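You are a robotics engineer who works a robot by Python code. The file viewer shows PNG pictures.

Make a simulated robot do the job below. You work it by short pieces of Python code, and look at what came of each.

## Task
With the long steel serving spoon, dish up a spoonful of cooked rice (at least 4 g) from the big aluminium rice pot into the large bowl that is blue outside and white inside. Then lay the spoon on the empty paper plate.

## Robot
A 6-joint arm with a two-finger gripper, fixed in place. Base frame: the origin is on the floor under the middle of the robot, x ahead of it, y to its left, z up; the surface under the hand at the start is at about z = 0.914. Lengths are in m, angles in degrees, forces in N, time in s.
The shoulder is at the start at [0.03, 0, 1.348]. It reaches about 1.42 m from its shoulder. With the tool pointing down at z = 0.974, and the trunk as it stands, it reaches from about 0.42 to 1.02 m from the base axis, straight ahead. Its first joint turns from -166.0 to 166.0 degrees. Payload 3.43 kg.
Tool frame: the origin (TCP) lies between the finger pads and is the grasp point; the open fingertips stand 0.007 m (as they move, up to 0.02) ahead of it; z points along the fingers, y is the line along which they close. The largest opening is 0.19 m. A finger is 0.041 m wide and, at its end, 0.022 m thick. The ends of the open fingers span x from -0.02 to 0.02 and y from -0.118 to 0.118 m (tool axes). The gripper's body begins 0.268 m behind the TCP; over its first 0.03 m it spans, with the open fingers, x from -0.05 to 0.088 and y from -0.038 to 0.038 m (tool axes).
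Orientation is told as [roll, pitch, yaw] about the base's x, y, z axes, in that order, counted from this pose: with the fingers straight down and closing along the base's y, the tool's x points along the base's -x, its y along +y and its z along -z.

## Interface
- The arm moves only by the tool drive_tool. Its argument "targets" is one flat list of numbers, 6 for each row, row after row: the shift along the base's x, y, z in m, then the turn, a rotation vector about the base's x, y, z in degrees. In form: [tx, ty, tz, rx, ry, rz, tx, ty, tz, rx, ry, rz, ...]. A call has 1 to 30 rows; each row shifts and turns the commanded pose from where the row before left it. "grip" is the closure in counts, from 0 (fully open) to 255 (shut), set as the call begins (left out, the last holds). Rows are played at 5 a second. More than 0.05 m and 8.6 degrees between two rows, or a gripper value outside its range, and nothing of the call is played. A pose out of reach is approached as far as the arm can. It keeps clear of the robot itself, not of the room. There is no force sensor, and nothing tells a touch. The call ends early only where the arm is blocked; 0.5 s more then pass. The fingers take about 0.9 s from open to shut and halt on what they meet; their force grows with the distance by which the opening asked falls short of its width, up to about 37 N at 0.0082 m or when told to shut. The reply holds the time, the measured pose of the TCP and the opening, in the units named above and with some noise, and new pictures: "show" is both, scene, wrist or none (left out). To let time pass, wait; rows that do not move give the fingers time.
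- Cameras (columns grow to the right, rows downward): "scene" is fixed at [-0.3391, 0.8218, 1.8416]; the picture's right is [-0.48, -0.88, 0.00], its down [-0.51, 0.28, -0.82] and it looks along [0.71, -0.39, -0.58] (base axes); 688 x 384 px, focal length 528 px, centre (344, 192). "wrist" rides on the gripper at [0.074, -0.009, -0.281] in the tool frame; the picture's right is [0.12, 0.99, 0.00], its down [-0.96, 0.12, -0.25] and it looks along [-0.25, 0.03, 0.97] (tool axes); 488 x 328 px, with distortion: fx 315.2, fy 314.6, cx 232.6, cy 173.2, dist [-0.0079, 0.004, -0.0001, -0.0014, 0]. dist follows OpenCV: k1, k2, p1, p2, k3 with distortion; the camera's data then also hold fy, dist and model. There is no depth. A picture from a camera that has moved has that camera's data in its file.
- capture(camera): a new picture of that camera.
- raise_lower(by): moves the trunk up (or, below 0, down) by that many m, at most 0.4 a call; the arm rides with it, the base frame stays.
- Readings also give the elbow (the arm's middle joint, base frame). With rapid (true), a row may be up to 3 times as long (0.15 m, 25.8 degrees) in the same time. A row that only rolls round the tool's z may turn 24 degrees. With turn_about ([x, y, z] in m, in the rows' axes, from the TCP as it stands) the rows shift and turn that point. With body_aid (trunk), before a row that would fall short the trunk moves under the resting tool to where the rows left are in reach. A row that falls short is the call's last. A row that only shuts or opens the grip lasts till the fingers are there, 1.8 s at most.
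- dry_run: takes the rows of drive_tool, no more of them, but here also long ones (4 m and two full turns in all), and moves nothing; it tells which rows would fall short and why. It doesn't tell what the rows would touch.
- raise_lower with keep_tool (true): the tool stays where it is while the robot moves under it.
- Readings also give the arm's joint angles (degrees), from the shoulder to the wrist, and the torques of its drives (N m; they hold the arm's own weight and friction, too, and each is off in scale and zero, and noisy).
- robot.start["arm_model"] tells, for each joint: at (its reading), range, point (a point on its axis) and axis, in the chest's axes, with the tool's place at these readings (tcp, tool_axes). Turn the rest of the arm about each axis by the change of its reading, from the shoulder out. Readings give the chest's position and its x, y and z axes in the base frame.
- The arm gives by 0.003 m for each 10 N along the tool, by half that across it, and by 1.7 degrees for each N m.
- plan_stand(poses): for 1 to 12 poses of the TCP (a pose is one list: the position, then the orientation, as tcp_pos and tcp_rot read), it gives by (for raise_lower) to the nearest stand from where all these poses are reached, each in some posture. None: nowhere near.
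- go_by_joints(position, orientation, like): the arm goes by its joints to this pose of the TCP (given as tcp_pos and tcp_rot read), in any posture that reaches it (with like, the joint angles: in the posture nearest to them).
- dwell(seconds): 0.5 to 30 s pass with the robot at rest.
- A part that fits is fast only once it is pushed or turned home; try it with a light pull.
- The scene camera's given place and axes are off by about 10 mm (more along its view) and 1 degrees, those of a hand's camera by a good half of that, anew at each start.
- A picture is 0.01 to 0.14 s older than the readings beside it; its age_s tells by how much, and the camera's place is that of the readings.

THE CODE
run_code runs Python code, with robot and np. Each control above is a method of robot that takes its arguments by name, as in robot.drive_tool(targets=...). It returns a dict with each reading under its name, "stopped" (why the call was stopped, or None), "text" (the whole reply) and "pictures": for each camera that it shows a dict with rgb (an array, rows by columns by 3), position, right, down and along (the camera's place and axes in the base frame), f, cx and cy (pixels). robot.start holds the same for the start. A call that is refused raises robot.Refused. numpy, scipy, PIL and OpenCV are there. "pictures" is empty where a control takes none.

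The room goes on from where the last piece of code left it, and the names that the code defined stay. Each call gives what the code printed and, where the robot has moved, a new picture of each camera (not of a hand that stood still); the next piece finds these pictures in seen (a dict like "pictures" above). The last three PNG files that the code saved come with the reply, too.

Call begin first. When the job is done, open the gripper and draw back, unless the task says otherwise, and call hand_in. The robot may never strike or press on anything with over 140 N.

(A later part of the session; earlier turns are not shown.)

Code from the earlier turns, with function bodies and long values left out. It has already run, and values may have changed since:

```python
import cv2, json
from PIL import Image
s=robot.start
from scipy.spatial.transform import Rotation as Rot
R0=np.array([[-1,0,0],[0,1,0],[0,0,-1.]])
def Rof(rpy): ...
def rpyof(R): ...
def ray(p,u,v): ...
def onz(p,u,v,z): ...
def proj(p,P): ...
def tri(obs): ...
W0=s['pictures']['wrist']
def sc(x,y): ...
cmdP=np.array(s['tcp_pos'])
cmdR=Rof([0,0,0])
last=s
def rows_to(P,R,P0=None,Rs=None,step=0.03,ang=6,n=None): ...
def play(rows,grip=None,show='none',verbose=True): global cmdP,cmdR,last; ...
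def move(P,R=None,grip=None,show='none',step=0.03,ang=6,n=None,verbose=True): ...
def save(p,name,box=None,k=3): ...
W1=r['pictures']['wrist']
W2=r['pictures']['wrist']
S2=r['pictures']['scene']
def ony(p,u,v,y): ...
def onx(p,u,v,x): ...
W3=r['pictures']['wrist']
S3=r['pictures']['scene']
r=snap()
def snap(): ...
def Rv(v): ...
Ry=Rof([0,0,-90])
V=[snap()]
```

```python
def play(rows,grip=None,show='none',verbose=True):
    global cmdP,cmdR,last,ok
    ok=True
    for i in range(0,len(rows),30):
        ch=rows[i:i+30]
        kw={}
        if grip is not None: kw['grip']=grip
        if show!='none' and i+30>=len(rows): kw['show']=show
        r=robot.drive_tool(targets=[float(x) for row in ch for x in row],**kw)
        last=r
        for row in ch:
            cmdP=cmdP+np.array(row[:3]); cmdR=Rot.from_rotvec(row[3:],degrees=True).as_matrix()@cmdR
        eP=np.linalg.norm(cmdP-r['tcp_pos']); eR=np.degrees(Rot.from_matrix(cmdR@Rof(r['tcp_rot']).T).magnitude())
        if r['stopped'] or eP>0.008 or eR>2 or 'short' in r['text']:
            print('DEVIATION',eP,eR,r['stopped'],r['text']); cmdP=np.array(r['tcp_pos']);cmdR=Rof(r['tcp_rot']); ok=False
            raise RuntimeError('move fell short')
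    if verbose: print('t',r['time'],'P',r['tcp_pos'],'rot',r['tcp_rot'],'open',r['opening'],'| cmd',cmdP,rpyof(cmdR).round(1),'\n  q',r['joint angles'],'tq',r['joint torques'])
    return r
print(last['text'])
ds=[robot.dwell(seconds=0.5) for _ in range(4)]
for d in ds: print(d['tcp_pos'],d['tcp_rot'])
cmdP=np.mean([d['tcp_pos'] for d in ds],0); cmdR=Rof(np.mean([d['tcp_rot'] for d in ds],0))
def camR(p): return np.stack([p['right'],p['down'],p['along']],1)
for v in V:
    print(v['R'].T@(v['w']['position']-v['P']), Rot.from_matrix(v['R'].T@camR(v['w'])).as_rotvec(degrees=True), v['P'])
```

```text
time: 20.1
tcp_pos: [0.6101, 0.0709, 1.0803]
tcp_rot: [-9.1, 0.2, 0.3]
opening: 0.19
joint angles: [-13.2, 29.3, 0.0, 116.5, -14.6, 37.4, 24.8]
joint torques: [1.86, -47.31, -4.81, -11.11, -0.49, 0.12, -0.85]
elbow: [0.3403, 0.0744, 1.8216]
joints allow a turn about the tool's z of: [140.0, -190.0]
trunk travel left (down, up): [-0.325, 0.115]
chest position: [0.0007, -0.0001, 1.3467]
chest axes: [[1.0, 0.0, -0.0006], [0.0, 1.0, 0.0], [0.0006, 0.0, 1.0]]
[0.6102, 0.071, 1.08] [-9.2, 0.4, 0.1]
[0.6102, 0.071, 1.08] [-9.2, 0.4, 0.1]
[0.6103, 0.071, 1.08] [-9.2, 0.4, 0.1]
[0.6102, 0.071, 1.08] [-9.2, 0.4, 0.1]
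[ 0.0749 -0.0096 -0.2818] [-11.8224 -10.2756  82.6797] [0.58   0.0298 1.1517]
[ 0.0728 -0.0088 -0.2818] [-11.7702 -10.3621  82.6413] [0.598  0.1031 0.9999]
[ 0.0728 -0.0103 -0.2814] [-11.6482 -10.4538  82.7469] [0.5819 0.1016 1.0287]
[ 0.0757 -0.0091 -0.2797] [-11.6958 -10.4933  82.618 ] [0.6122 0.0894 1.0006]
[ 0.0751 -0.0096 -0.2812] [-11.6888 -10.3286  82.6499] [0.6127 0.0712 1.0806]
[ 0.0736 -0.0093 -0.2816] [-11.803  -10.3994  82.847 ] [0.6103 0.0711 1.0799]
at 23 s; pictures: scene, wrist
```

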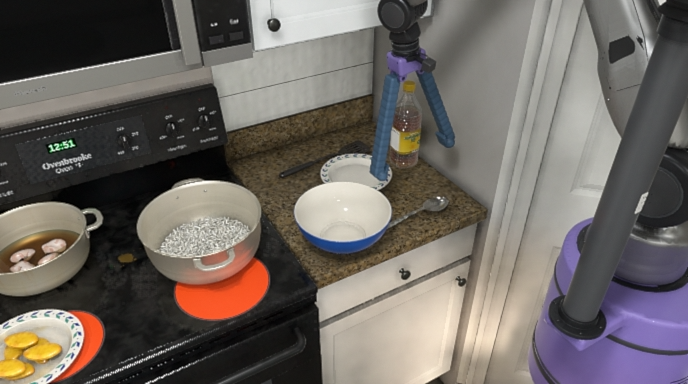

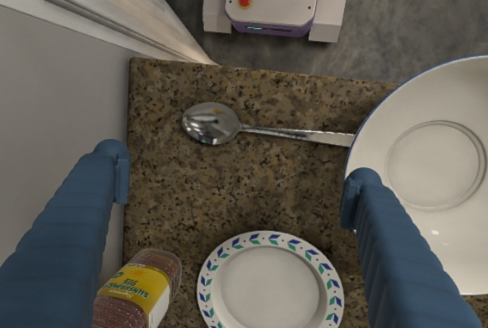

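```python
from scipy.optimize import least_squares
def ortho(p,z,x0,x1,y0,y1,res=0.001):
    xs=np.arange(x0,x1,res);ys=np.arange(y0,y1,res)
    X,Y=np.meshgrid(xs,ys,indexing='ij')
    uv=proj(p,np.stack([X.ravel(),Y.ravel(),np.full(X.size,z)],1)).reshape(*X.shape,2).astype(np.float32)
    return cv2.remap(p['rgb'],uv[...,0],uv[...,1],cv2.INTER_CUBIC),uv
Ws=[v['w'] for v in V]+[W2]
box=(0.52,0.80,-0.11,0.19)
O=[ortho(w,0.914,*box) for w in Ws]
G=[cv2.GaussianBlur(cv2.cvtColor(o[0],cv2.COLOR_RGB2GRAY).astype(np.float32),(0,0),0.8) for o in O]
def granite(o):
    im=cv2.GaussianBlur(o.astype(np.float32),(0,0),2.5)
    return (im[...,0]>im[...,2]*1.22)&(im[...,0]>25)&(im[...,0]<135)
M=[granite(o[0]) for o in O]
ref=1;h=13;sr=14
tracks=[]
for i in range(h+sr,G[0].shape[0]-h-sr,12):
  for j in range(h+sr,G[0].shape[1]-h-sr,12):
    if M[ref][i-h:i+h+1,j-h:j+h+1].mean()<0.99: continue
    T=G[ref][i-h:i+h+1,j-h:j+h+1]
    tr={ref:O[ref][1][i,j].astype(float)}
    for k in range(len(Ws)):
        if k==ref: continue
        c=cv2.matchTemplate(G[k][i-h-sr:i+h+sr+1,j-h-sr:j+h+sr+1],T,cv2.TM_CCOEFF_NORMED)
        a,b=np.unravel_index(c.argmax(),c.shape)
        if c.max()<0.8 or min(a,b)==0 or max(a,b)==2*sr: continue
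        da=0.5*(c[a-1,b]-c[a+1,b])/(c[a-1,b]-2*c[a,b]+c[a+1,b]); db=0.5*(c[a,b-1]-c[a,b+1])/(c[a,b-1]-2*c[a,b]+c[a,b+1])
        tr[k]=proj(Ws[k],[box[0]+(i+a-sr+da)*.001,box[2]+(j+b-sr+db)*.001,0.914])[0]
    if len(tr)>=4: tracks.append(tr)
print(len(tracks),[sum(k in t for t in tracks) for k in range(len(Ws))])
def adj(p,dr,dt):
    Rc=camR(p); q=dict(p); R2=Rc@Rot.from_rotvec(dr,degrees=True).as_matrix()
    q['position']=np.array(p['position'])+Rc@dt; q['right'],q['down'],q['along']=R2.T
    return q
def onz_many(p,uv,z):
    K=np.array([[p['f'],0,p['cx']],[0,p['fy'],p['cy']],[0,0,1]])
    xy=cv2.undistortPoints(np.array(uv,float)[:,None],K,np.array(p['dist'],float))[:,0]
    d=np.c_[xy,np.ones(len(xy))]@camR(p).T
    return p['position']+d*((z-p['position'][2])/d[:,2])[:,None]
idx=[[n for n,t in enumerate(tracks) if k in t] for k in range(len(Ws))]
UV=[np.array([tracks[n][k] for n in idx[k]]) for k in range(len(Ws))]
def res(x,per=False):
    pts=np.full((len(Ws),len(tracks),2),np.nan)
    for k,w in enumerate(Ws):
        q=adj(w,x[:3],x[3:6]/1000)
        if per: q=adj(q,x[7+6*k:10+6*k],x[10+6*k:13+6*k]/1000)
        pts[k,idx[k]]=onz_many(q,UV[k],x[6])[:,:2]
    e=(pts-np.nanmean(pts,0))*1000
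    e=e[~np.isnan(e)]
    pr=[x[:3]/0.6*0.3,x[3:6]/6*0.3]
    if per: pr.append((x[7:].reshape(-1,6)/np.array([.1,.1,.1,.5,.5,.5])).ravel()*0.3)
    return np.concatenate([e]+pr)
x0=np.r_[np.zeros(6),0.914]
print('before',res(x0).std())
f=least_squares(res,x0,loss='soft_l1',f_scale=0.5,x_scale=[1]*6+[.001]); print(f.x,res(f.x).std())
f2=least_squares(res,np.r_[f.x,np.zeros(6*len(Ws))],args=(True,),loss='soft_l1',f_scale=0.5); print(f2.x[:7],res(f2.x,True).std()); print(f2.x[7:].reshape(-1,6))
```

```text
245 [244, 245, 239, 213, 242, 136, 134]
before 3.691214018448046
[ 0.8944 -0.7748 -0.2632  1.1683 -0.1692 10.3287  0.9123] 0.6281145390971582
[ 0.554  -0.5899 -0.0999 -0.1692 -2.8951  5.7174  0.9139] 0.3998100873050209
[[ 0.0122 -0.0911  0.0172  0.0005 -0.0372  0.7179]
 [-0.0072  0.0046  0.0261 -0.0865 -0.2319 -0.1893]
 [ 0.1275  0.0673 -0.0687  0.3983 -0.0157 -0.4836]
 [-0.0087 -0.0423  0.0433 -0.2788  0.3372 -0.822 ]
 [-0.0904 -0.0159 -0.0783 -0.1588 -0.1332  0.1979]
 [-0.0109  0.0133 -0.019   0.1293  0.0803  0.2037]
 [ 0.0063  0.0438  0.0715  0.0181 -0.0037  0.3073]]
at 23 s; pictures: none, as the robot has not moved
```

```python
f2=least_squares(res,f2.x,args=(True,),x_scale=[1]*6+[.001]+[.1,.1,.1,.5,.5,.5]*len(Ws),loss='soft_l1',f_scale=0.5,max_nfev=300); print(f2.x[:7],res(f2.x,True).std(),f2.cost); print(f2.x[7:].reshape(-1,6))
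CAL=f2.x[:6].copy()
def cal(w): return adj(w,CAL[:3],CAL[3:]/1000)
Wc=[adj(cal(w),f2.x[7+6*k:10+6*k],f2.x[10+6*k:13+6*k]/1000) for k,w in enumerate(Ws)]
# ortho strips of spoon at z=0.925
ims=[]
for w in Wc:
    o,_=ortho(w,0.925,0.555,0.645,-0.07,0.25,0.00025)
    o=o.copy()
    for y in np.arange(-0.05,0.25,0.05): cv2.line(o,(int((y+.07)/.00025),0),(int((y+.07)/.00025),25),(255,0,0),1)
    for x in np.arange(0.56,0.645,0.01): cv2.line(o,(0,int((x-.555)/.00025)),(25,int((x-.555)/.00025)),(255,0,0),1)
    ims.append(o)
Image.fromarray(np.vstack(ims[1:4])).save('a.png');Image.fromarray(np.vstack([ims[0],ims[4],ims[5]])).save('b.png')
```

```text
[ 0.554  -0.5899 -0.0998 -0.169  -2.8951  5.7168  0.9139] 0.3998102777537427 47.44040792722371
[[ 0.0122 -0.0911  0.0172  0.0005 -0.0372  0.7179]
 [-0.0072  0.0046  0.0261 -0.0865 -0.2319 -0.1892]
 [ 0.1275  0.0673 -0.0687  0.3983 -0.0158 -0.4836]
 [-0.0087 -0.0423  0.0433 -0.2788  0.3371 -0.822 ]
 [-0.0904 -0.0159 -0.0783 -0.1589 -0.1331  0.1979]
 [-0.011   0.0133 -0.019   0.1292  0.0803  0.2037]
 [ 0.0063  0.0439  0.0715  0.0181 -0.0036  0.3073]]
at 23 s; pictures: a.png, b.png
```

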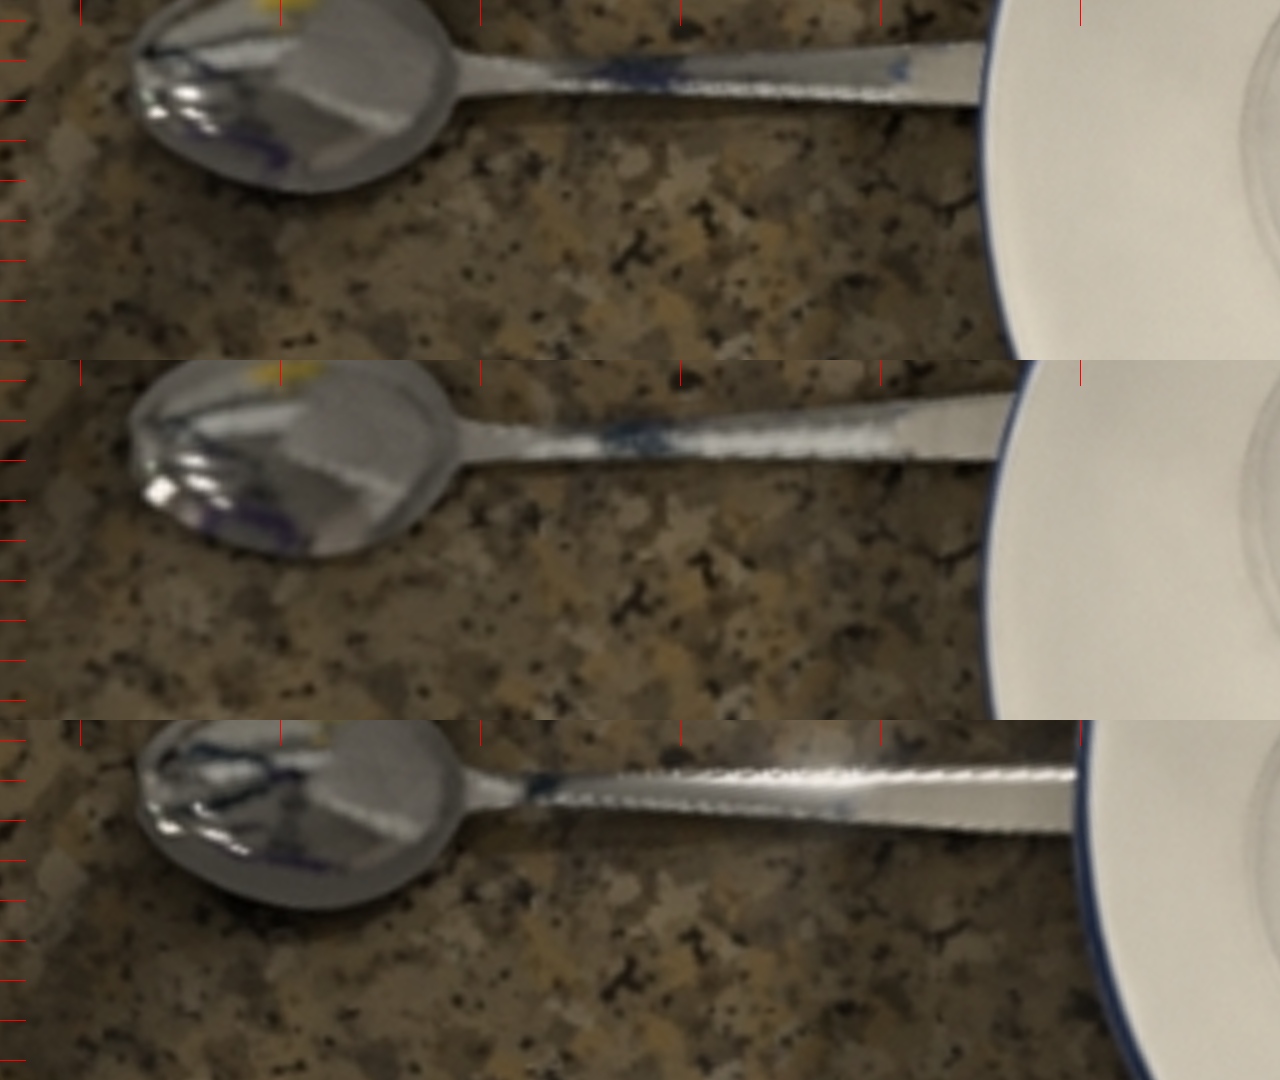

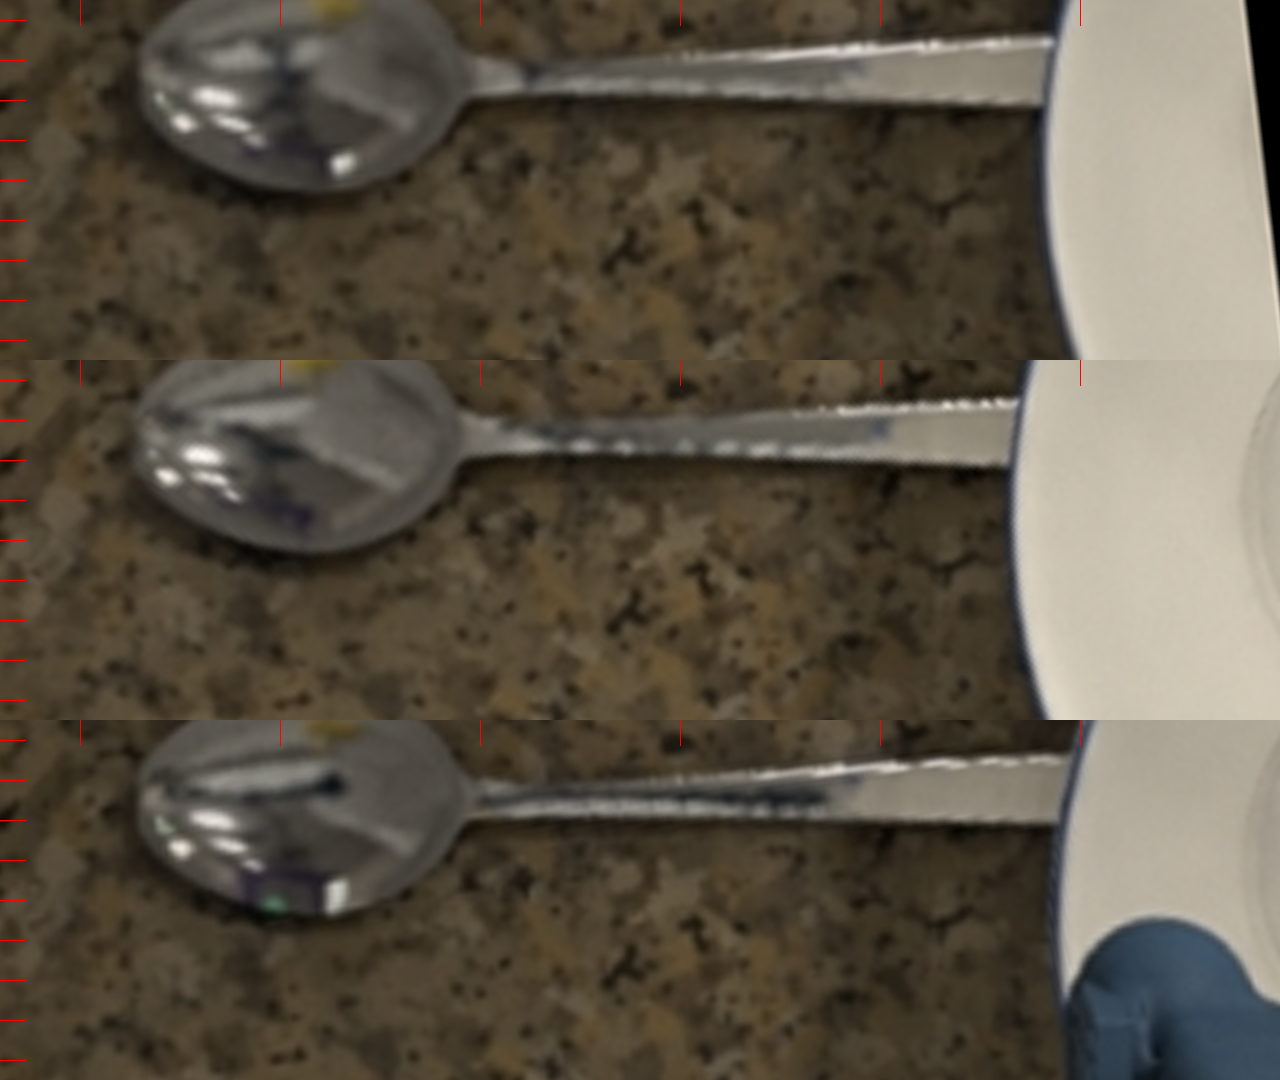

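```python
move([0.575,0.10,1.08],Ry,ang=8)
play([[0]*6],grip=235)
Vc=snap(); print(Vc['op'])
save(Vc['w'],'a.png',(150,90,330,260),6)
u=proj(Vc['s'],Vc['P'])[0].astype(int); print(u)
save(Vc['s'],'b.png',(u[0]-50,u[1]-60,u[0]+50,u[1]+30),10)
save(V[1]['w'],'c.png',(300,150,420,260),9)
```

```text
t 25.5 P [0.5762, 0.0992, 1.0811] rot [0.0, -0.4, -90.4] open 0.19 | cmd [0.575 0.1   1.08 ] [  0.   0. -90.] 
  q [-10.6, 26.2, 0.0, 122.3, -0.7, 31.6, 101.6] tq [1.14, -42.45, -4.66, -11.11, -0.55, 0.19, -0.64]
t 26.8 P [0.5758, 0.0991, 1.0812] rot [-0.2, -0.4, -89.8] open 0.0141 | cmd [0.575 0.1   1.08 ] [  0.   0. -90.] 
  q [-10.6, 26.2, 0.0, 122.1, -0.6, 31.9, 101.1] tq [1.52, -45.23, -4.72, -11.55, -0.25, 0.45, -0.91]
0.0141
[417 174]
at 27 s; pictures: scene, wrist, a.png, b.png, c.png
```

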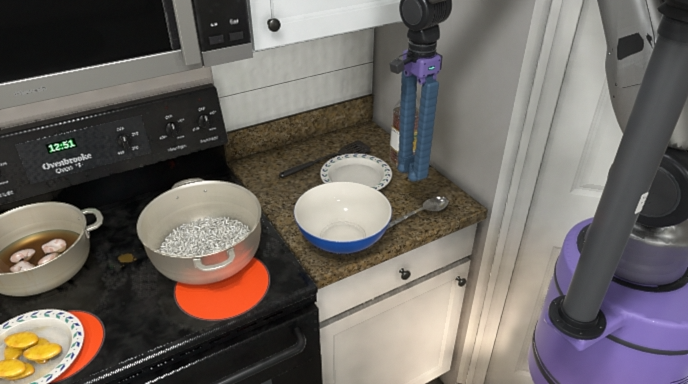

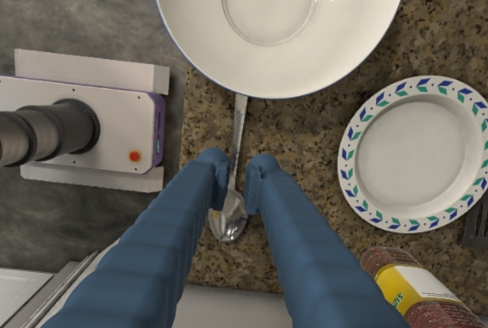

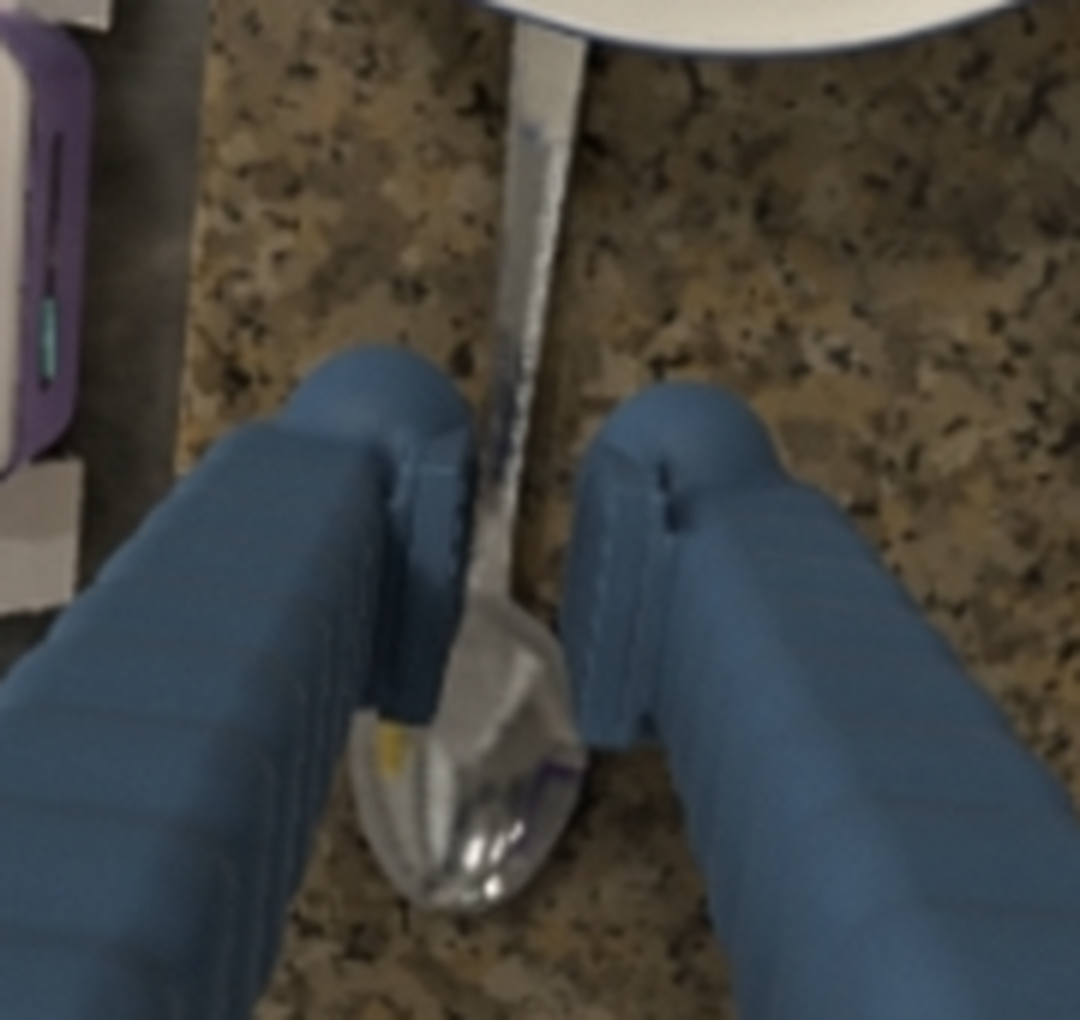

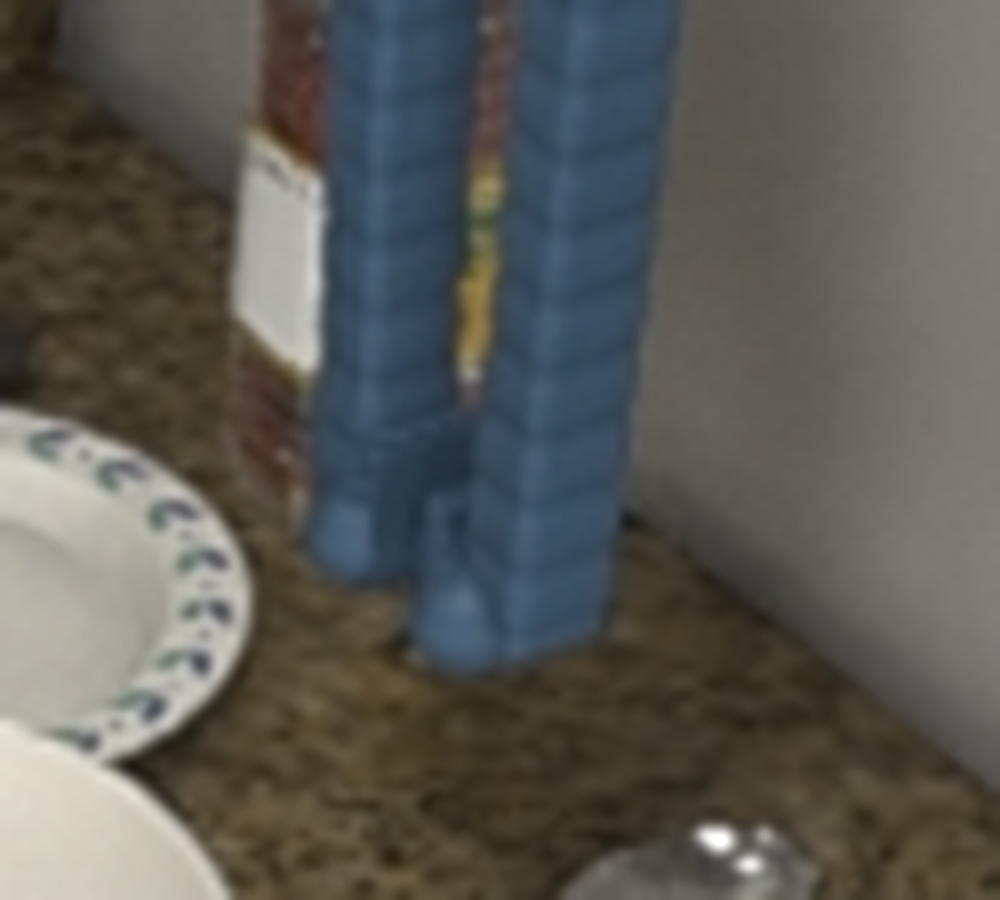

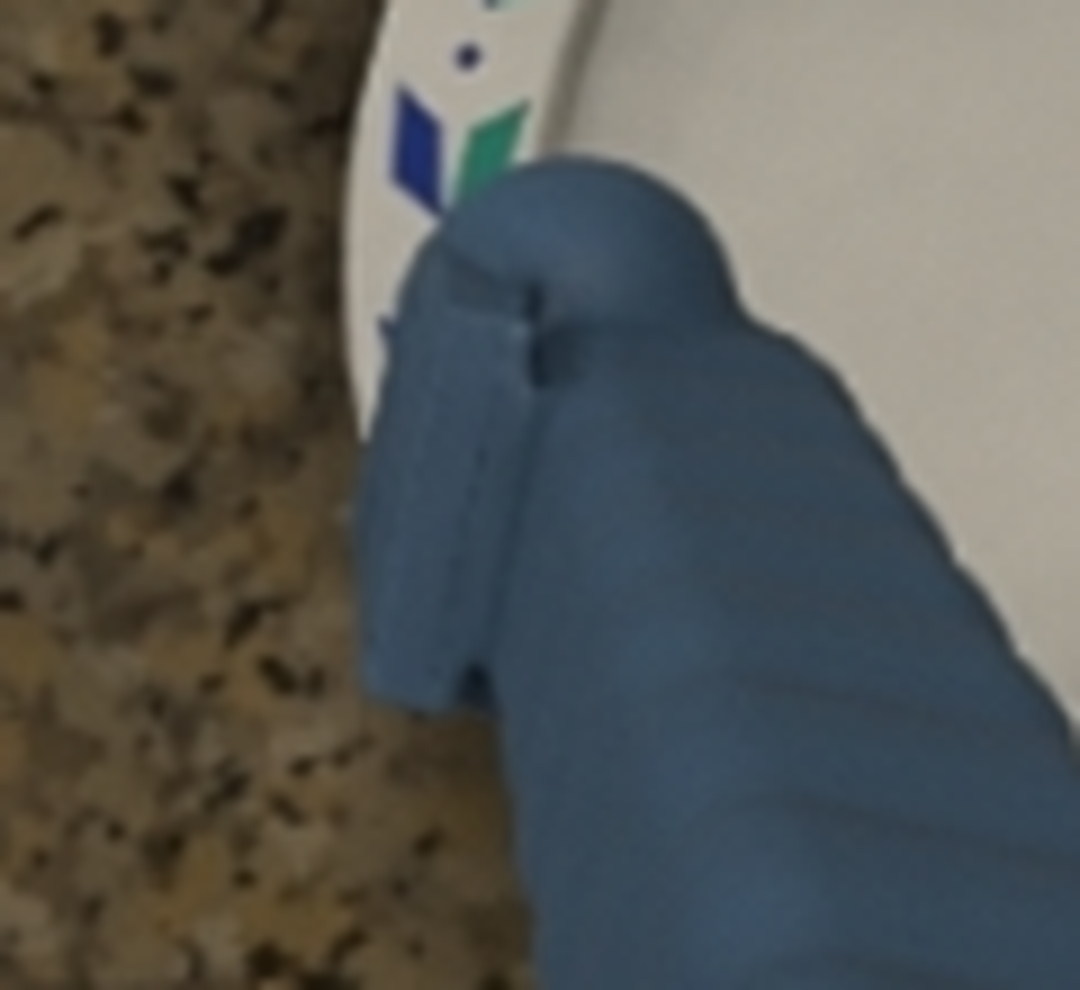

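```python
def k3(pts): return [((x+.5)/3-.5,(y+.5)/3-.5) for x,y in pts]
def fitcirc(obs,x0):
    def r_(x):
        e=[]
        for p,pts in obs:
            Q=onz_many(p,pts,x[2]); e+=list(np.hypot(Q[:,0]-x[0],Q[:,1]-x[1])-x[3])
        return np.array(e)*1000
    f=least_squares(r_,x0,loss='soft_l1'); return f.x,r_(f.x).round(1)
print('bowl',*fitcirc([(cal(W1),k3([(604,266),(841,500),(617,724),(470,303),(755,327),(775,657),(450,665)])),
 (Wc[6],k3([(995,317),(742,555),(1207,520),(960,766),(820,378),(1140,372),(800,690)])),
 (Wc[1],k3([(330,0),(470,190),(650,286),(770,300),(1226,0)])),(cal(W0),k3([(160,274),(424,520),(330,700)]))],[.6,.3,1,.125]))
print('plate',*fitcirc([(Wc[6],k3([(612,665),(448,815),(777,815),(615,959)])),(cal(W3),k3([(1230,88),(985,325),(1417,275),(1175,526)])),(Wc[2],k3([(1225,221),(960,490),(1386,415)])),(Wc[1],k3([(1355,211),(1015,530),(1320,778)]))],[.85,.1,.93,.11]))
print('pot',*fitcirc([(cal(W0),k3([(503,800),(1052,790),(790,552),(595,984),(960,984)])),(cal(W1),k3([(918,820),(1240,543),(1000,984),(1464,735),(1420,912)]))],[.7,.65,1.04,.135]))
print('rice',*fitcirc([(cal(W0),k3([(578,715),(957,725),(770,893),(620,835),(900,835)])),(cal(W1),k3([(935,790),(1060,884),(1310,690),(985,855)]))],[.7,.65,.96,.11]))
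print('rivet',tri([(cal(W0),*k3([(661,974)])[0]),(cal(W1),*k3([(1038,969)])[0])]))
# handle edges by hand from ortho strips (x at z=0.925) -> height
from scipy.ndimage import gaussian_filter1d
for y in [0.05,0.08,0.11,0.13,0.15,0.17]:
    row=[]
    for k in range(6):
        o,_=ortho(Wc[k],0.925,0.555,0.595,y-0.004,y+0.004,0.0002)
        b=o[...,2].astype(float).mean(1); bg=min(np.median(b[:25]),np.median(b[-25:]))
        thr=0.5*(np.median(np.r_[b[:25],b[-25:]])+np.percentile(b[b>bg+25],30))
        ii=np.where(b>thr)[0]; row.append((0.555+ii[0]*.0002,0.555+ii[-1]*.0002))
    row=np.array(row); c=row.mean(1)
    sl=np.array([(0.573-Wc[k]['position'][0])/(Wc[k]['position'][2]-.925) for k in range(6)])
    A=np.c_[np.ones(6),sl]; sol=np.linalg.lstsq(A,c,rcond=None)[0]
    print(y,'x',sol[0].round(4),'z',(0.925+sol[1]).round(4),'w',(row[:,1]-row[:,0]).round(4),'res',((c-A@sol)*1000).round(1))
```

```text
bowl [0.5928 0.3005 1.0091 0.125 ] [-0.5 -0.3 -0.5  0.2 -2.4 -0.9  0.6 -0.4 -1.   0.4  0.7  1.5  0.4 -4.6
  0.5  1.3  0.7 -0.3 -0.5 -1.5  1.3  2.1]
plate [0.8232 0.1213 0.9303 0.1101] [ 0.9 -0.1  0.2 -1.2  0.1 -0.7  1.3  0.  -0.3 -0.2  0.  -0.2  0.2  0.2]
pot [0.7151 0.6329 1.0389 0.148 ] [ 0.4  0.3 -0.4  1.   3.4 -0.6  2.6 -3.5 -2.7 -0.5]
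rice [0.7099 0.6315 0.9424 0.1218] [-1.8  0.6  1.   1.8 -2.3  0.4 -2.7  0.2  0.1]
rivet (array([0.8402, 0.5824, 1.0172]), [0.0013205270816998072, 0.001320527081700156])
0.05 x 0.5739 z 0.9325 w [0.0098 0.0092 0.0094 0.009  0.0094 0.0098] res [-0.  -0.2  0.1  0.1 -0.  -0. ]
0.08 x 0.5748 z 0.9337 w [0.0082 0.003  0.0054 0.0066 0.0086 0.0076] res [-0.6  1.7  0.5 -0.1 -0.9 -0.5]
0.11 x 0.5736 z 0.9293 w [0.0112 0.0096 0.0096 0.0108 0.0094 0.011 ] res [-0.5  0.5  0.2 -0.2  0.3 -0.5]
0.13 x 0.5724 z 0.9419 w [0.0132 0.0116 0.0106 0.0242 0.0126 0.013 ] res [ 0.5  2.  -1.1 -1.8  1.3 -0.9]
0.15 x 0.5721 z 0.9362 w [0.0144 0.014  0.0136 0.026  0.0144 0.0146] res [ 0.5  2.  -1.2 -1.8  1.2 -0.7]
0.17 x 0.573 z 0.919 w [0.0156 0.015  0.015  0.0154 0.0162 0.0156] res [-0.1  0.1  0.2  0.1 -0.2 -0. ]
at 27 s; pictures: none, as the robot has not moved
```

```python
am=s['arm_model']; AT=np.array(am['at']); PT=np.array(am['point']); AX=np.array(am['axis']); RG=np.array(am['range'])
TA=np.array(am['tool_axes']).T
chest=np.array([0.0008,0.0003,1.347])
def fk(q,ch=None):
    ch=chest if ch is None else ch
    R=np.eye(3);t=np.zeros(3);pts=[]
    for i in range(7):
        pts.append(R@PT[i]+t+ch)
        if i==2: continue
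        Ri=Rv(AX[i]/np.linalg.norm(AX[i])*(q[i]-AT[i])); ti=PT[i]-Ri@PT[i]
        t=R@ti+t; R=R@Ri
    return R@np.array(am['tcp'])+t+ch,R@TA,np.array(pts)
JI=[0,1,3,4,5,6]
def ik(P,R,q0,ch=None):
    q=np.array(q0,float)
    def e(x):
        q[JI]=x; p,r,_=fk(q,ch); return np.r_[(p-P)*100,Rot.from_matrix(r@R.T).as_rotvec()*30]
    f=least_squares(e,q[JI].copy(),method='lm'); q[JI]=f.x
    return q.copy(),np.linalg.norm(f.fun)
for v in V: print(fk(v['q'])[0]-v['P'])
print(ik(np.array([0.60,0.45,1.25]),Rv([0,-35,0])@R0,Vc['q']))
play([[0]*6],grip=0)
move([0.58,0.15,1.17]); move([0.62,0.56,1.17],Rof([0,0,-60]),step=0.04)
PV=[snap()]
move([0.65,0.63,1.12],Rof([0,0,-90])); PV.append(snap())
move([0.65,0.70,1.12],Rof([0,0,-90])); PV.append(snap())
move([0.63,0.63,1.12],Rof([0,0,0]),ang=8); PV.append(snap())
save(PV[1]['w'],'a.png');save(PV[3]['w'],'b.png')
```

```text
[-0.0012  0.      0.0035]
[-0.0003 -0.0012  0.0038]
[-0.0013 -0.0002  0.0031]
[-0.001  -0.0004  0.0028]
[-0.0015  0.0002  0.0032]
[-0.0003 -0.0003  0.0034]
(array([-53.5648,  19.3535,   0.    , 117.2906, -55.6524,  33.9572,
        98.4945]), np.float64(2.3402258549239218e-14))
t 28.9 P [0.5762, 0.0989, 1.0811] rot [0.0, -0.3, -90.2] open 0.19 | cmd [0.575 0.1   1.08 ] [  0.   0. -90.] 
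  q [-10.5, 26.1, 0.0, 122.4, -0.6, 31.4, 101.2] tq [1.85, -44.83, -4.54, -10.34, -0.27, 0.17, -0.83]
t 30.2 P [0.5819, 0.15, 1.1689] rot [0.1, -0.4, -90.0] open 0.19 | cmd [0.58 0.15 1.17] [  0.   0. -90.] 
  q [-15.5, 20.4, 0.0, 116.0, -0.6, 43.6, 106.0] tq [1.68, -40.98, -2.88, -11.64, -0.27, 0.3, -0.82]
t 33.0 P [0.6226, 0.5601, 1.1713] rot [0.3, -0.4, -60.4] open 0.19 | cmd [0.62 0.56 1.17] [  0.   0. -60.] 
  q [-43.7, 41.4, 0.0, 75.8, -0.5, 62.6, 104.2] tq [1.42, -61.87, -4.43, -14.59, -0.31, 0.42, -0.83]
t 35.0 P [0.6512, 0.6294, 1.1201] rot [0.0, -0.5, -90.4] open 0.19 | cmd [0.65 0.63 1.12] [  0.   0. -90.] 
  q [-45.6, 51.5, 0.0, 62.0, -0.5, 66.9, 136.2] tq [2.12, -68.58, -5.62, -14.85, -0.45, 0.41, -0.7]
t 36.5 P [0.6515, 0.701, 1.12] rot [0.0, -0.7, -90.2] open 0.19 | cmd [0.65 0.7  1.12] [  0.   0. -90.] 
  q [-48.7, 58.9, 0.0, 46.0, -0.6, 75.6, 139.1] tq [1.24, -71.19, -3.47, -15.28, -0.28, 0.41, -0.81]
t 39.8 P [0.6312, 0.6286, 1.1196] rot [0.3, -0.4, -0.1] open 0.19 | cmd [0.63 0.63 1.12] [-0.  0.  0.] 
  q [-46.4, 49.0, 0.0, 67.3, -0.2, 63.1, 46.5] tq [1.26, -68.91, -4.41, -14.23, -0.28, 0.22, -0.98]
at 40 s; pictures: scene, wrist, a.png, b.png
```

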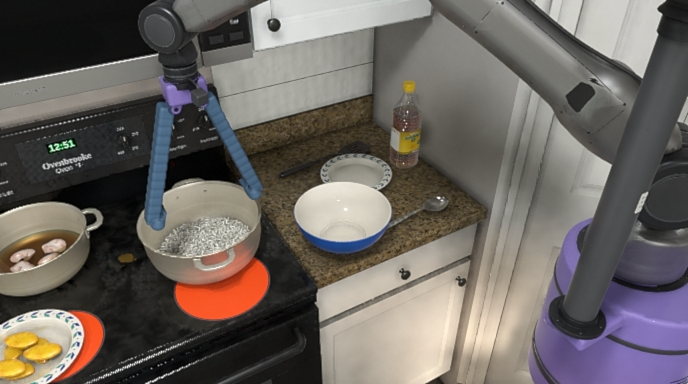

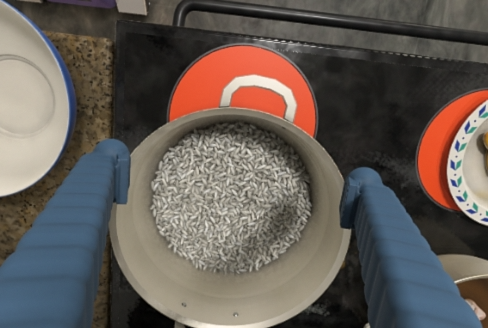

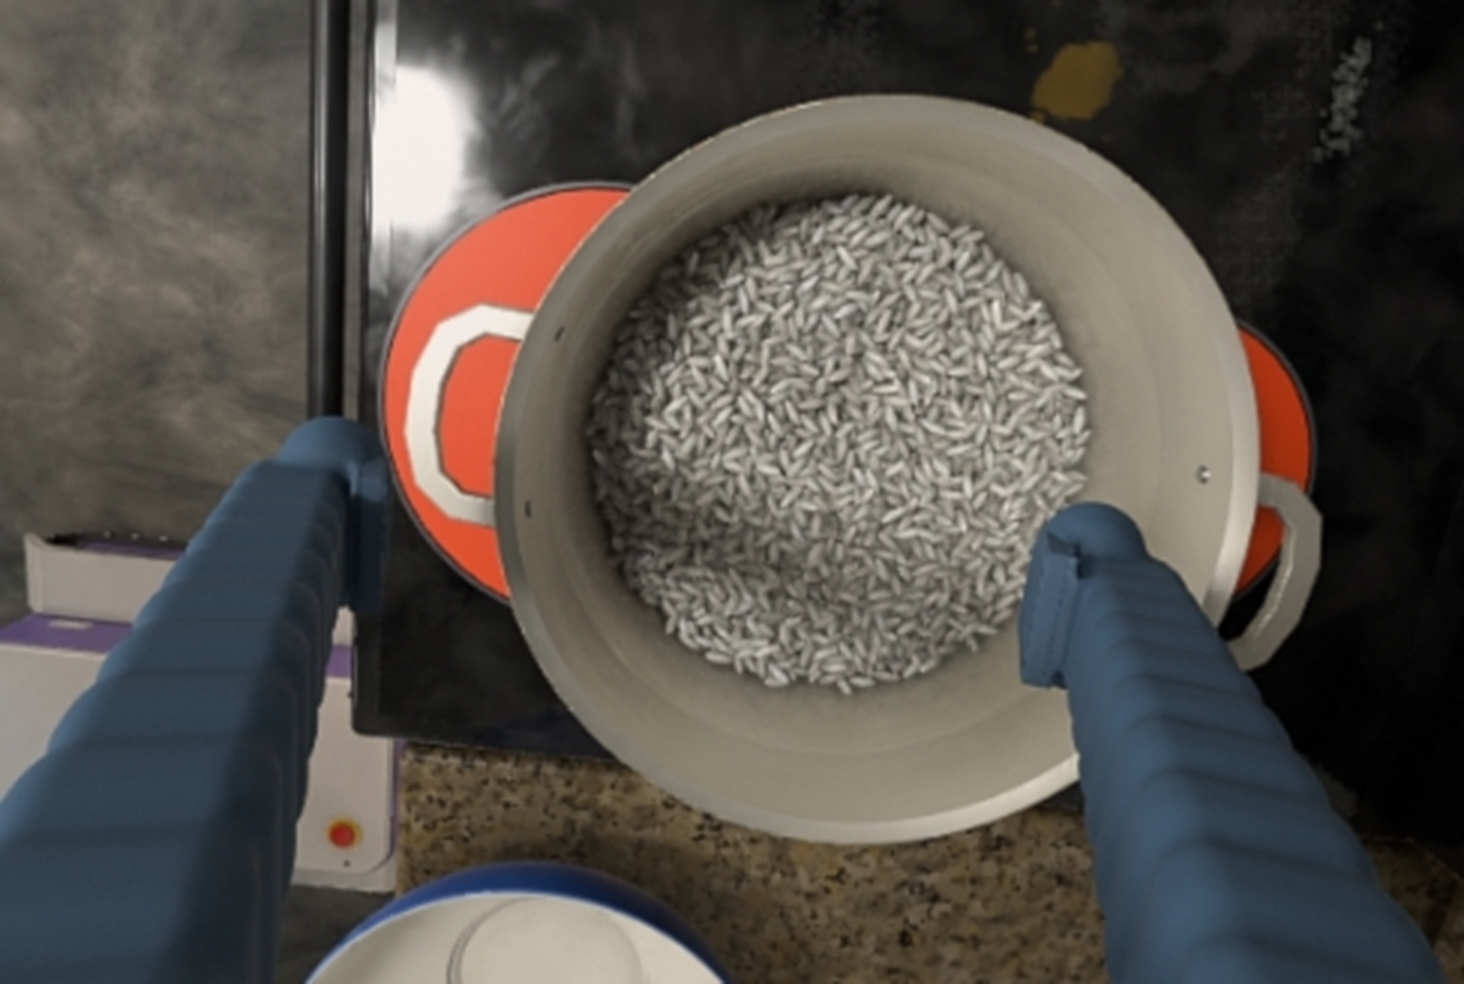

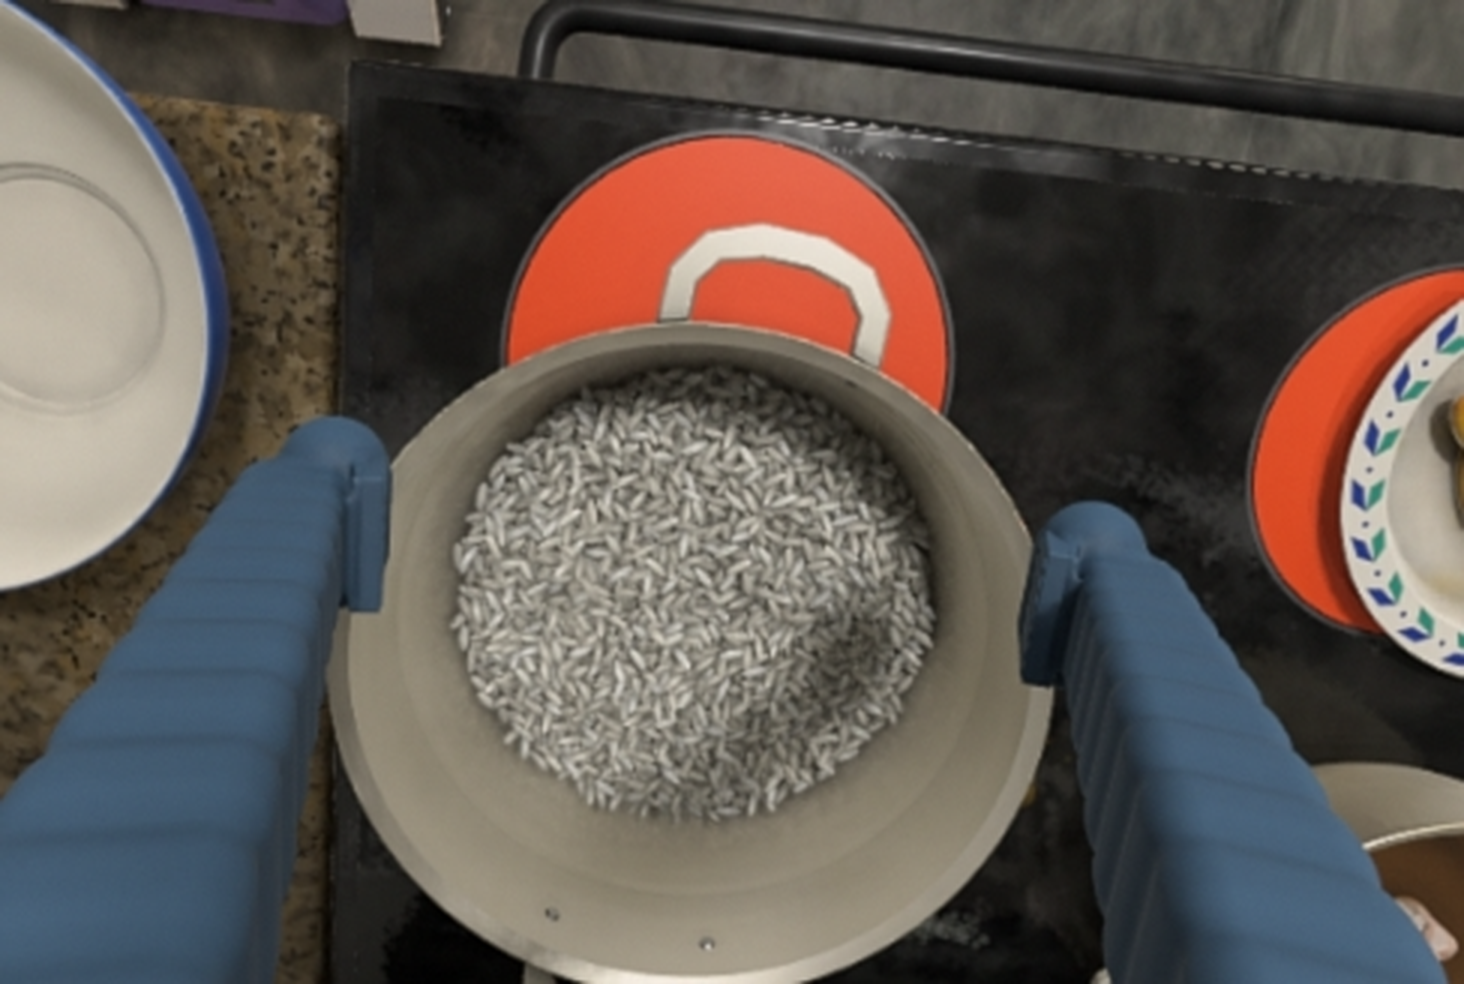

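```python
PW=[cal(v['w']) for v in PV]
def sweep(Wl,box,zs,res=0.001,win=17):
    sc_=[]
    for z in zs:
        g=[cv2.cvtColor(ortho(w,z,*box,res)[0],cv2.COLOR_RGB2GRAY).astype(np.float32) for w in Wl]
        g=[a-cv2.GaussianBlur(a,(0,0),5) for a in g]
        t=0;n=0
        for i in range(len(g)):
            for j in range(i):
                B=lambda a:cv2.blur(a,(win,win))
                t=t+B(g[i]*g[j])/np.sqrt(B(g[i]**2)*B(g[j]**2)+1e-3);n+=1
        sc_.append(t/n)
    sc_=np.array(sc_); return zs[sc_.argmax(0)],sc_.max(0)
pb=(0.59,0.84,0.51,0.76)
Z,C=sweep(PW,pb,np.arange(0.91,1.0,0.001))
np.set_printoptions(linewidth=200)
print(np.where(C>0.4,np.round((Z-0.9)*1000),-1)[5::20,5::20].astype(int))
print('pot',*fitcirc([(PW[1],k3([(495,470),(890,94),(1261,440),(875,845),(630,185),(600,746),(1075,781),(1238,320)])),(PW[3],k3([(700,321),(329,660),(1050,715),(510,368),(945,415),(530,961),(900,938)])),(cal(W0),k3([(503,800),(1052,790)]))],[.7,.65,1.04,.135]))
print('burner',*fitcirc([(PW[1],k3([(385,390),(580,188),(500,592)])),(PW[3],k3([(730,137),(508,345),(948,360)])),(cal(W0),k3([(622,530),(795,367),(966,530)])),(cal(W1),k3([(975,545),(1170,361),(1318,475)]))],[.7,.65,.914,.1]))
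move([0.58,0.50,1.22],Rof([0,0,0]))
move([0.66,0.42,1.22],Rv([0,-32,0])@R0,ang=4); MV=[snap()]
save(MV[0]['w'],'a.png')
```

```text
[[-1 -1 35 38 36 37 38 40 36 96 -1 16 15]
 [-1 -1 37 39 40 40 41 41 39 39 37 77 99]
 [84 35 39 40 41 41 43 41 41 43 40 40 -1]
 [37 39 41 42 41 41 42 42 42 41 40 39 46]
 [37 40 41 42 42 41 39 42 42 40 42 39 40]
 [39 41 43 41 42 41 40 42 42 42 40 40 37]
 [35 36 37 37 38 40 38 40 39 37 41 37 37]
 [36 35 35 36 37 36 36 36 37 37 39 36 36]
 [36 37 36 36 35 36 36 37 38 36 37 36 37]
 [36 37 32 37 35 36 36 37 37 38 37 35 80]
 [21 38 37 34 36 35 35 35 36 36 37 35 -1]
 [61 29 36 35 33 34 -1 35 36 36 35 -1 -1]
 [68 -1 16 -1 -1 -1 -1 -1 34 81 16 -1 -1]]
pot [0.714  0.6319 1.0409 0.1475] [-2.4 -1.1  0.7  1.2  0.2  1.1  0.8  1.   0.6 -1.5 -0.8 -0.6  1.1 -1.7 -0.8 -0.4  0.8]
burner [0.5933 0.6356 0.9169 0.1095] [-2.1 -0.  -0.3 -0.5  1.2  0.   0.1  0.3 -0.5 -0.8  2.   0.7]
t 41.9 P [0.5803, 0.5011, 1.2207] rot [0.6, -0.6, -0.3] open 0.19 | cmd [0.58 0.5  1.22] [ 0.  0. -0.] 
  q [-42.2, 31.9, 0.0, 87.2, 0.0, 60.0, 42.4] tq [1.28, -56.43, -4.43, -14.31, -0.62, 0.03, -0.83]
t 44.0 P [0.662, 0.4213, 1.2199] rot [0.2, -32.1, -0.4] open 0.19 | cmd [0.66 0.42 1.22] [  0. -32.  -0.] 
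  q [-45.7, 22.5, 0.0, 114.5, -51.4, 29.1, 88.8] tq [1.0, -46.04, -3.71, -11.69, -0.77, 0.29, -0.46]
at 44 s; pictures: scene, wrist, a.png
```

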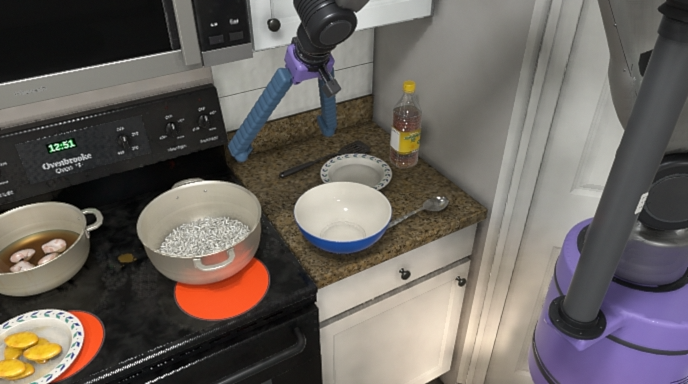

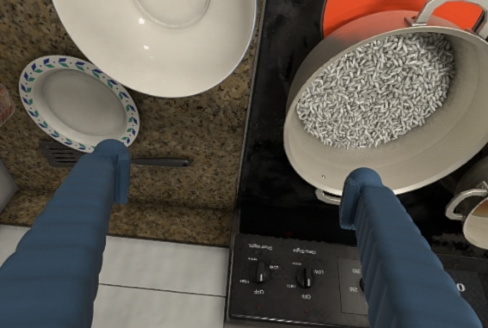

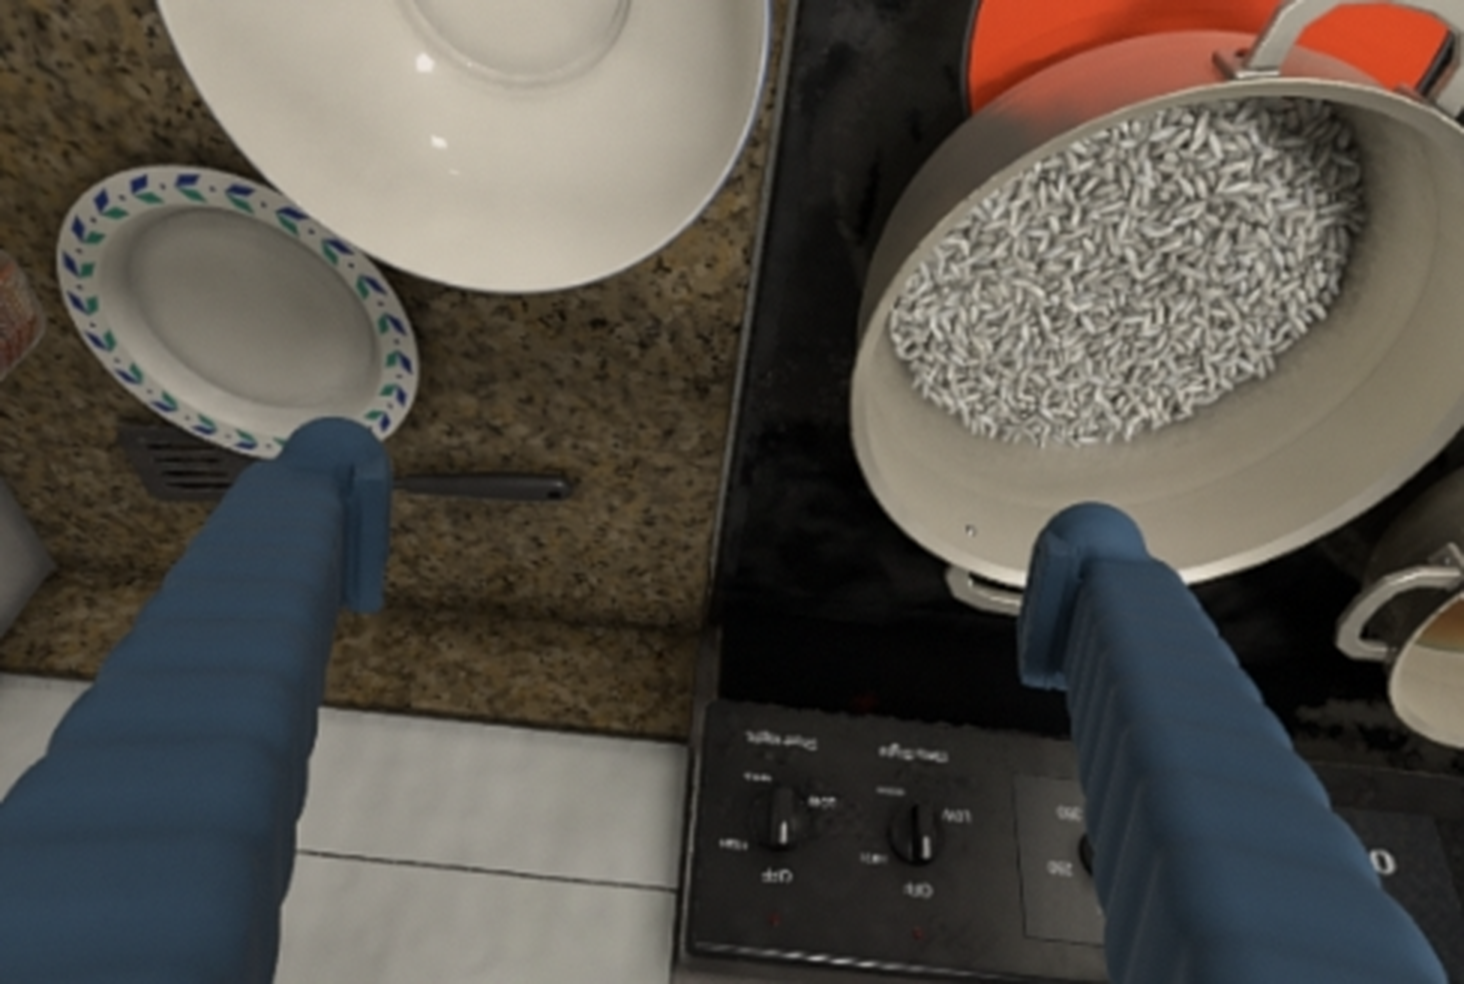

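```python
for P in ([0.66,0.60,1.24],[0.66,0.50,1.24]):
    print(ik(np.array(P),Rv([0,-60,0])@R0,last['joint angles']))
move([0.66,0.60,1.24],Rv([0,-60,0])@R0,ang=4); MV.append(snap())
move([0.66,0.47,1.24],Rv([0,-60,0])@R0,step=0.02); MV.append(snap())
save(MV[1]['w'],'a.png');save(MV[2]['w'],'b.png');save(S2,'c.png',(150,0,520,250),4)
```

```text
(array([-65.7163,  36.9503,   0.    , 108.7419, -90.872 ,  52.1162, 139.3749]), np.float64(4.870709689436855e-14))
(array([ -61.5673,   31.4285,    0.    ,  121.9565, -100.7339,   50.7947,  149.4315]), np.float64(3.7727479415573547e-14))
DEVIATION 0.17308509467888894 26.502140401865628 None time: 45.2
tcp_pos: [0.6614, 0.428, 1.2207]
tcp_rot: [0.3, -33.5, -0.5]
opening: 0.19
joint angles: [-46.8, 22.8, 0.0, 114.7, -54.7, 29.5, 92.8]
joint torques: [1.31, -45.13, -4.43, -11.73, -0.81, 0.52, -0.93]
elbow: [0.2116, 0.1903, 1.8549]
out of reach, approached as far as the arm can: row 1 (row 1: the arm would meet the robot's body; short by 0.018 m and 3.0 degrees)
joints allow a turn about the tool's z of: [80.0, -260.0]
trunk travel left (down, up): [-0.325, 0.115]
chest position: [0.0007, 0.0003, 1.3461]
chest axes: [[1.0, 0.0, -0.0004], [0.0, 1.0, -0.0005], [0.0004, 0.0005, 1.0]]
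Traceback (most recent call last):
  File "code14", line 4, in <module>
    move([0.66,0.60,1.24],Rv([0,-60,0])@R0,ang=4); MV.append(snap())
    ~~~~^^^^^^^^^^^^^^^^^^^^^^^^^^^^^^^^^^^^^^^^^
  File "code3", line 26, in move
    return play(rows_to(P,R,step=step,ang=ang,n=n),grip,show,verbose)
  File "code7", line 17, in play
    raise RuntimeError('move fell short')
RuntimeError: move fell short
at 45 s; pictures: scene, wrist
```

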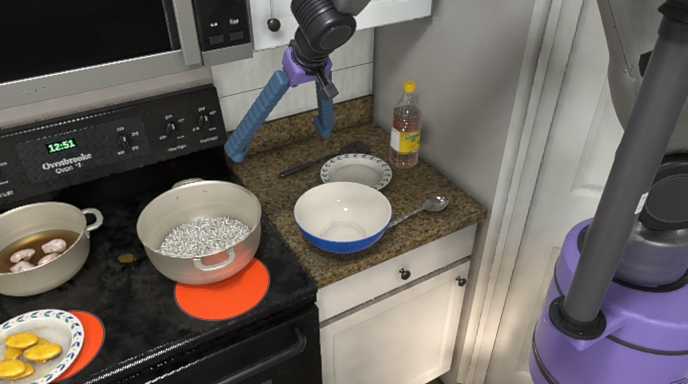

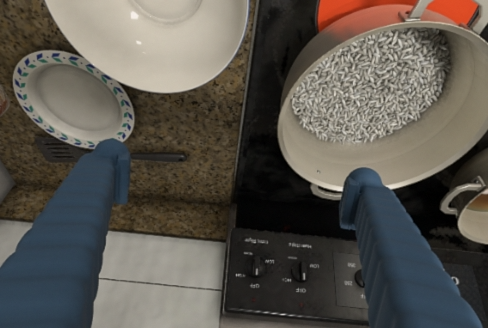

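```python
def dry(rows):
    r=robot.dry_run(targets=[float(x) for row in rows for x in row]); return r
def path_rows(poses,step=0.03,ang=6):
    rows=[];P0,Rs=cmdP,cmdR
    for p in poses:
        P,R=np.array(p[0],float),p[1]
        rows+=rows_to(P,R,P0,Rs,step,ang,n=p[2] if len(p)>2 else None);P0,Rs=P,R
    return rows
def dryp(poses): 
    r=dry(path_rows(poses,n_:=1e3,1e3)); print(r['text']); return r
r=dryp([([0.72,0.45,1.20],Rv([0,-33,0])@R0),([0.80,0.35,1.22],Rv([0,-60,0])@R0)]); print(r.keys())
r=dryp([([0.72,0.40,1.20],Rv([0,-33,0])@R0),([0.80,0.25,1.25],Rv([0,-62,0])@R0)])
```

```text
every row is in reach
dict_keys(['stopped', 'text', 'every row is in reach', 'pictures'])
every row is in reach
at 45 s; pictures: scene, wrist
```

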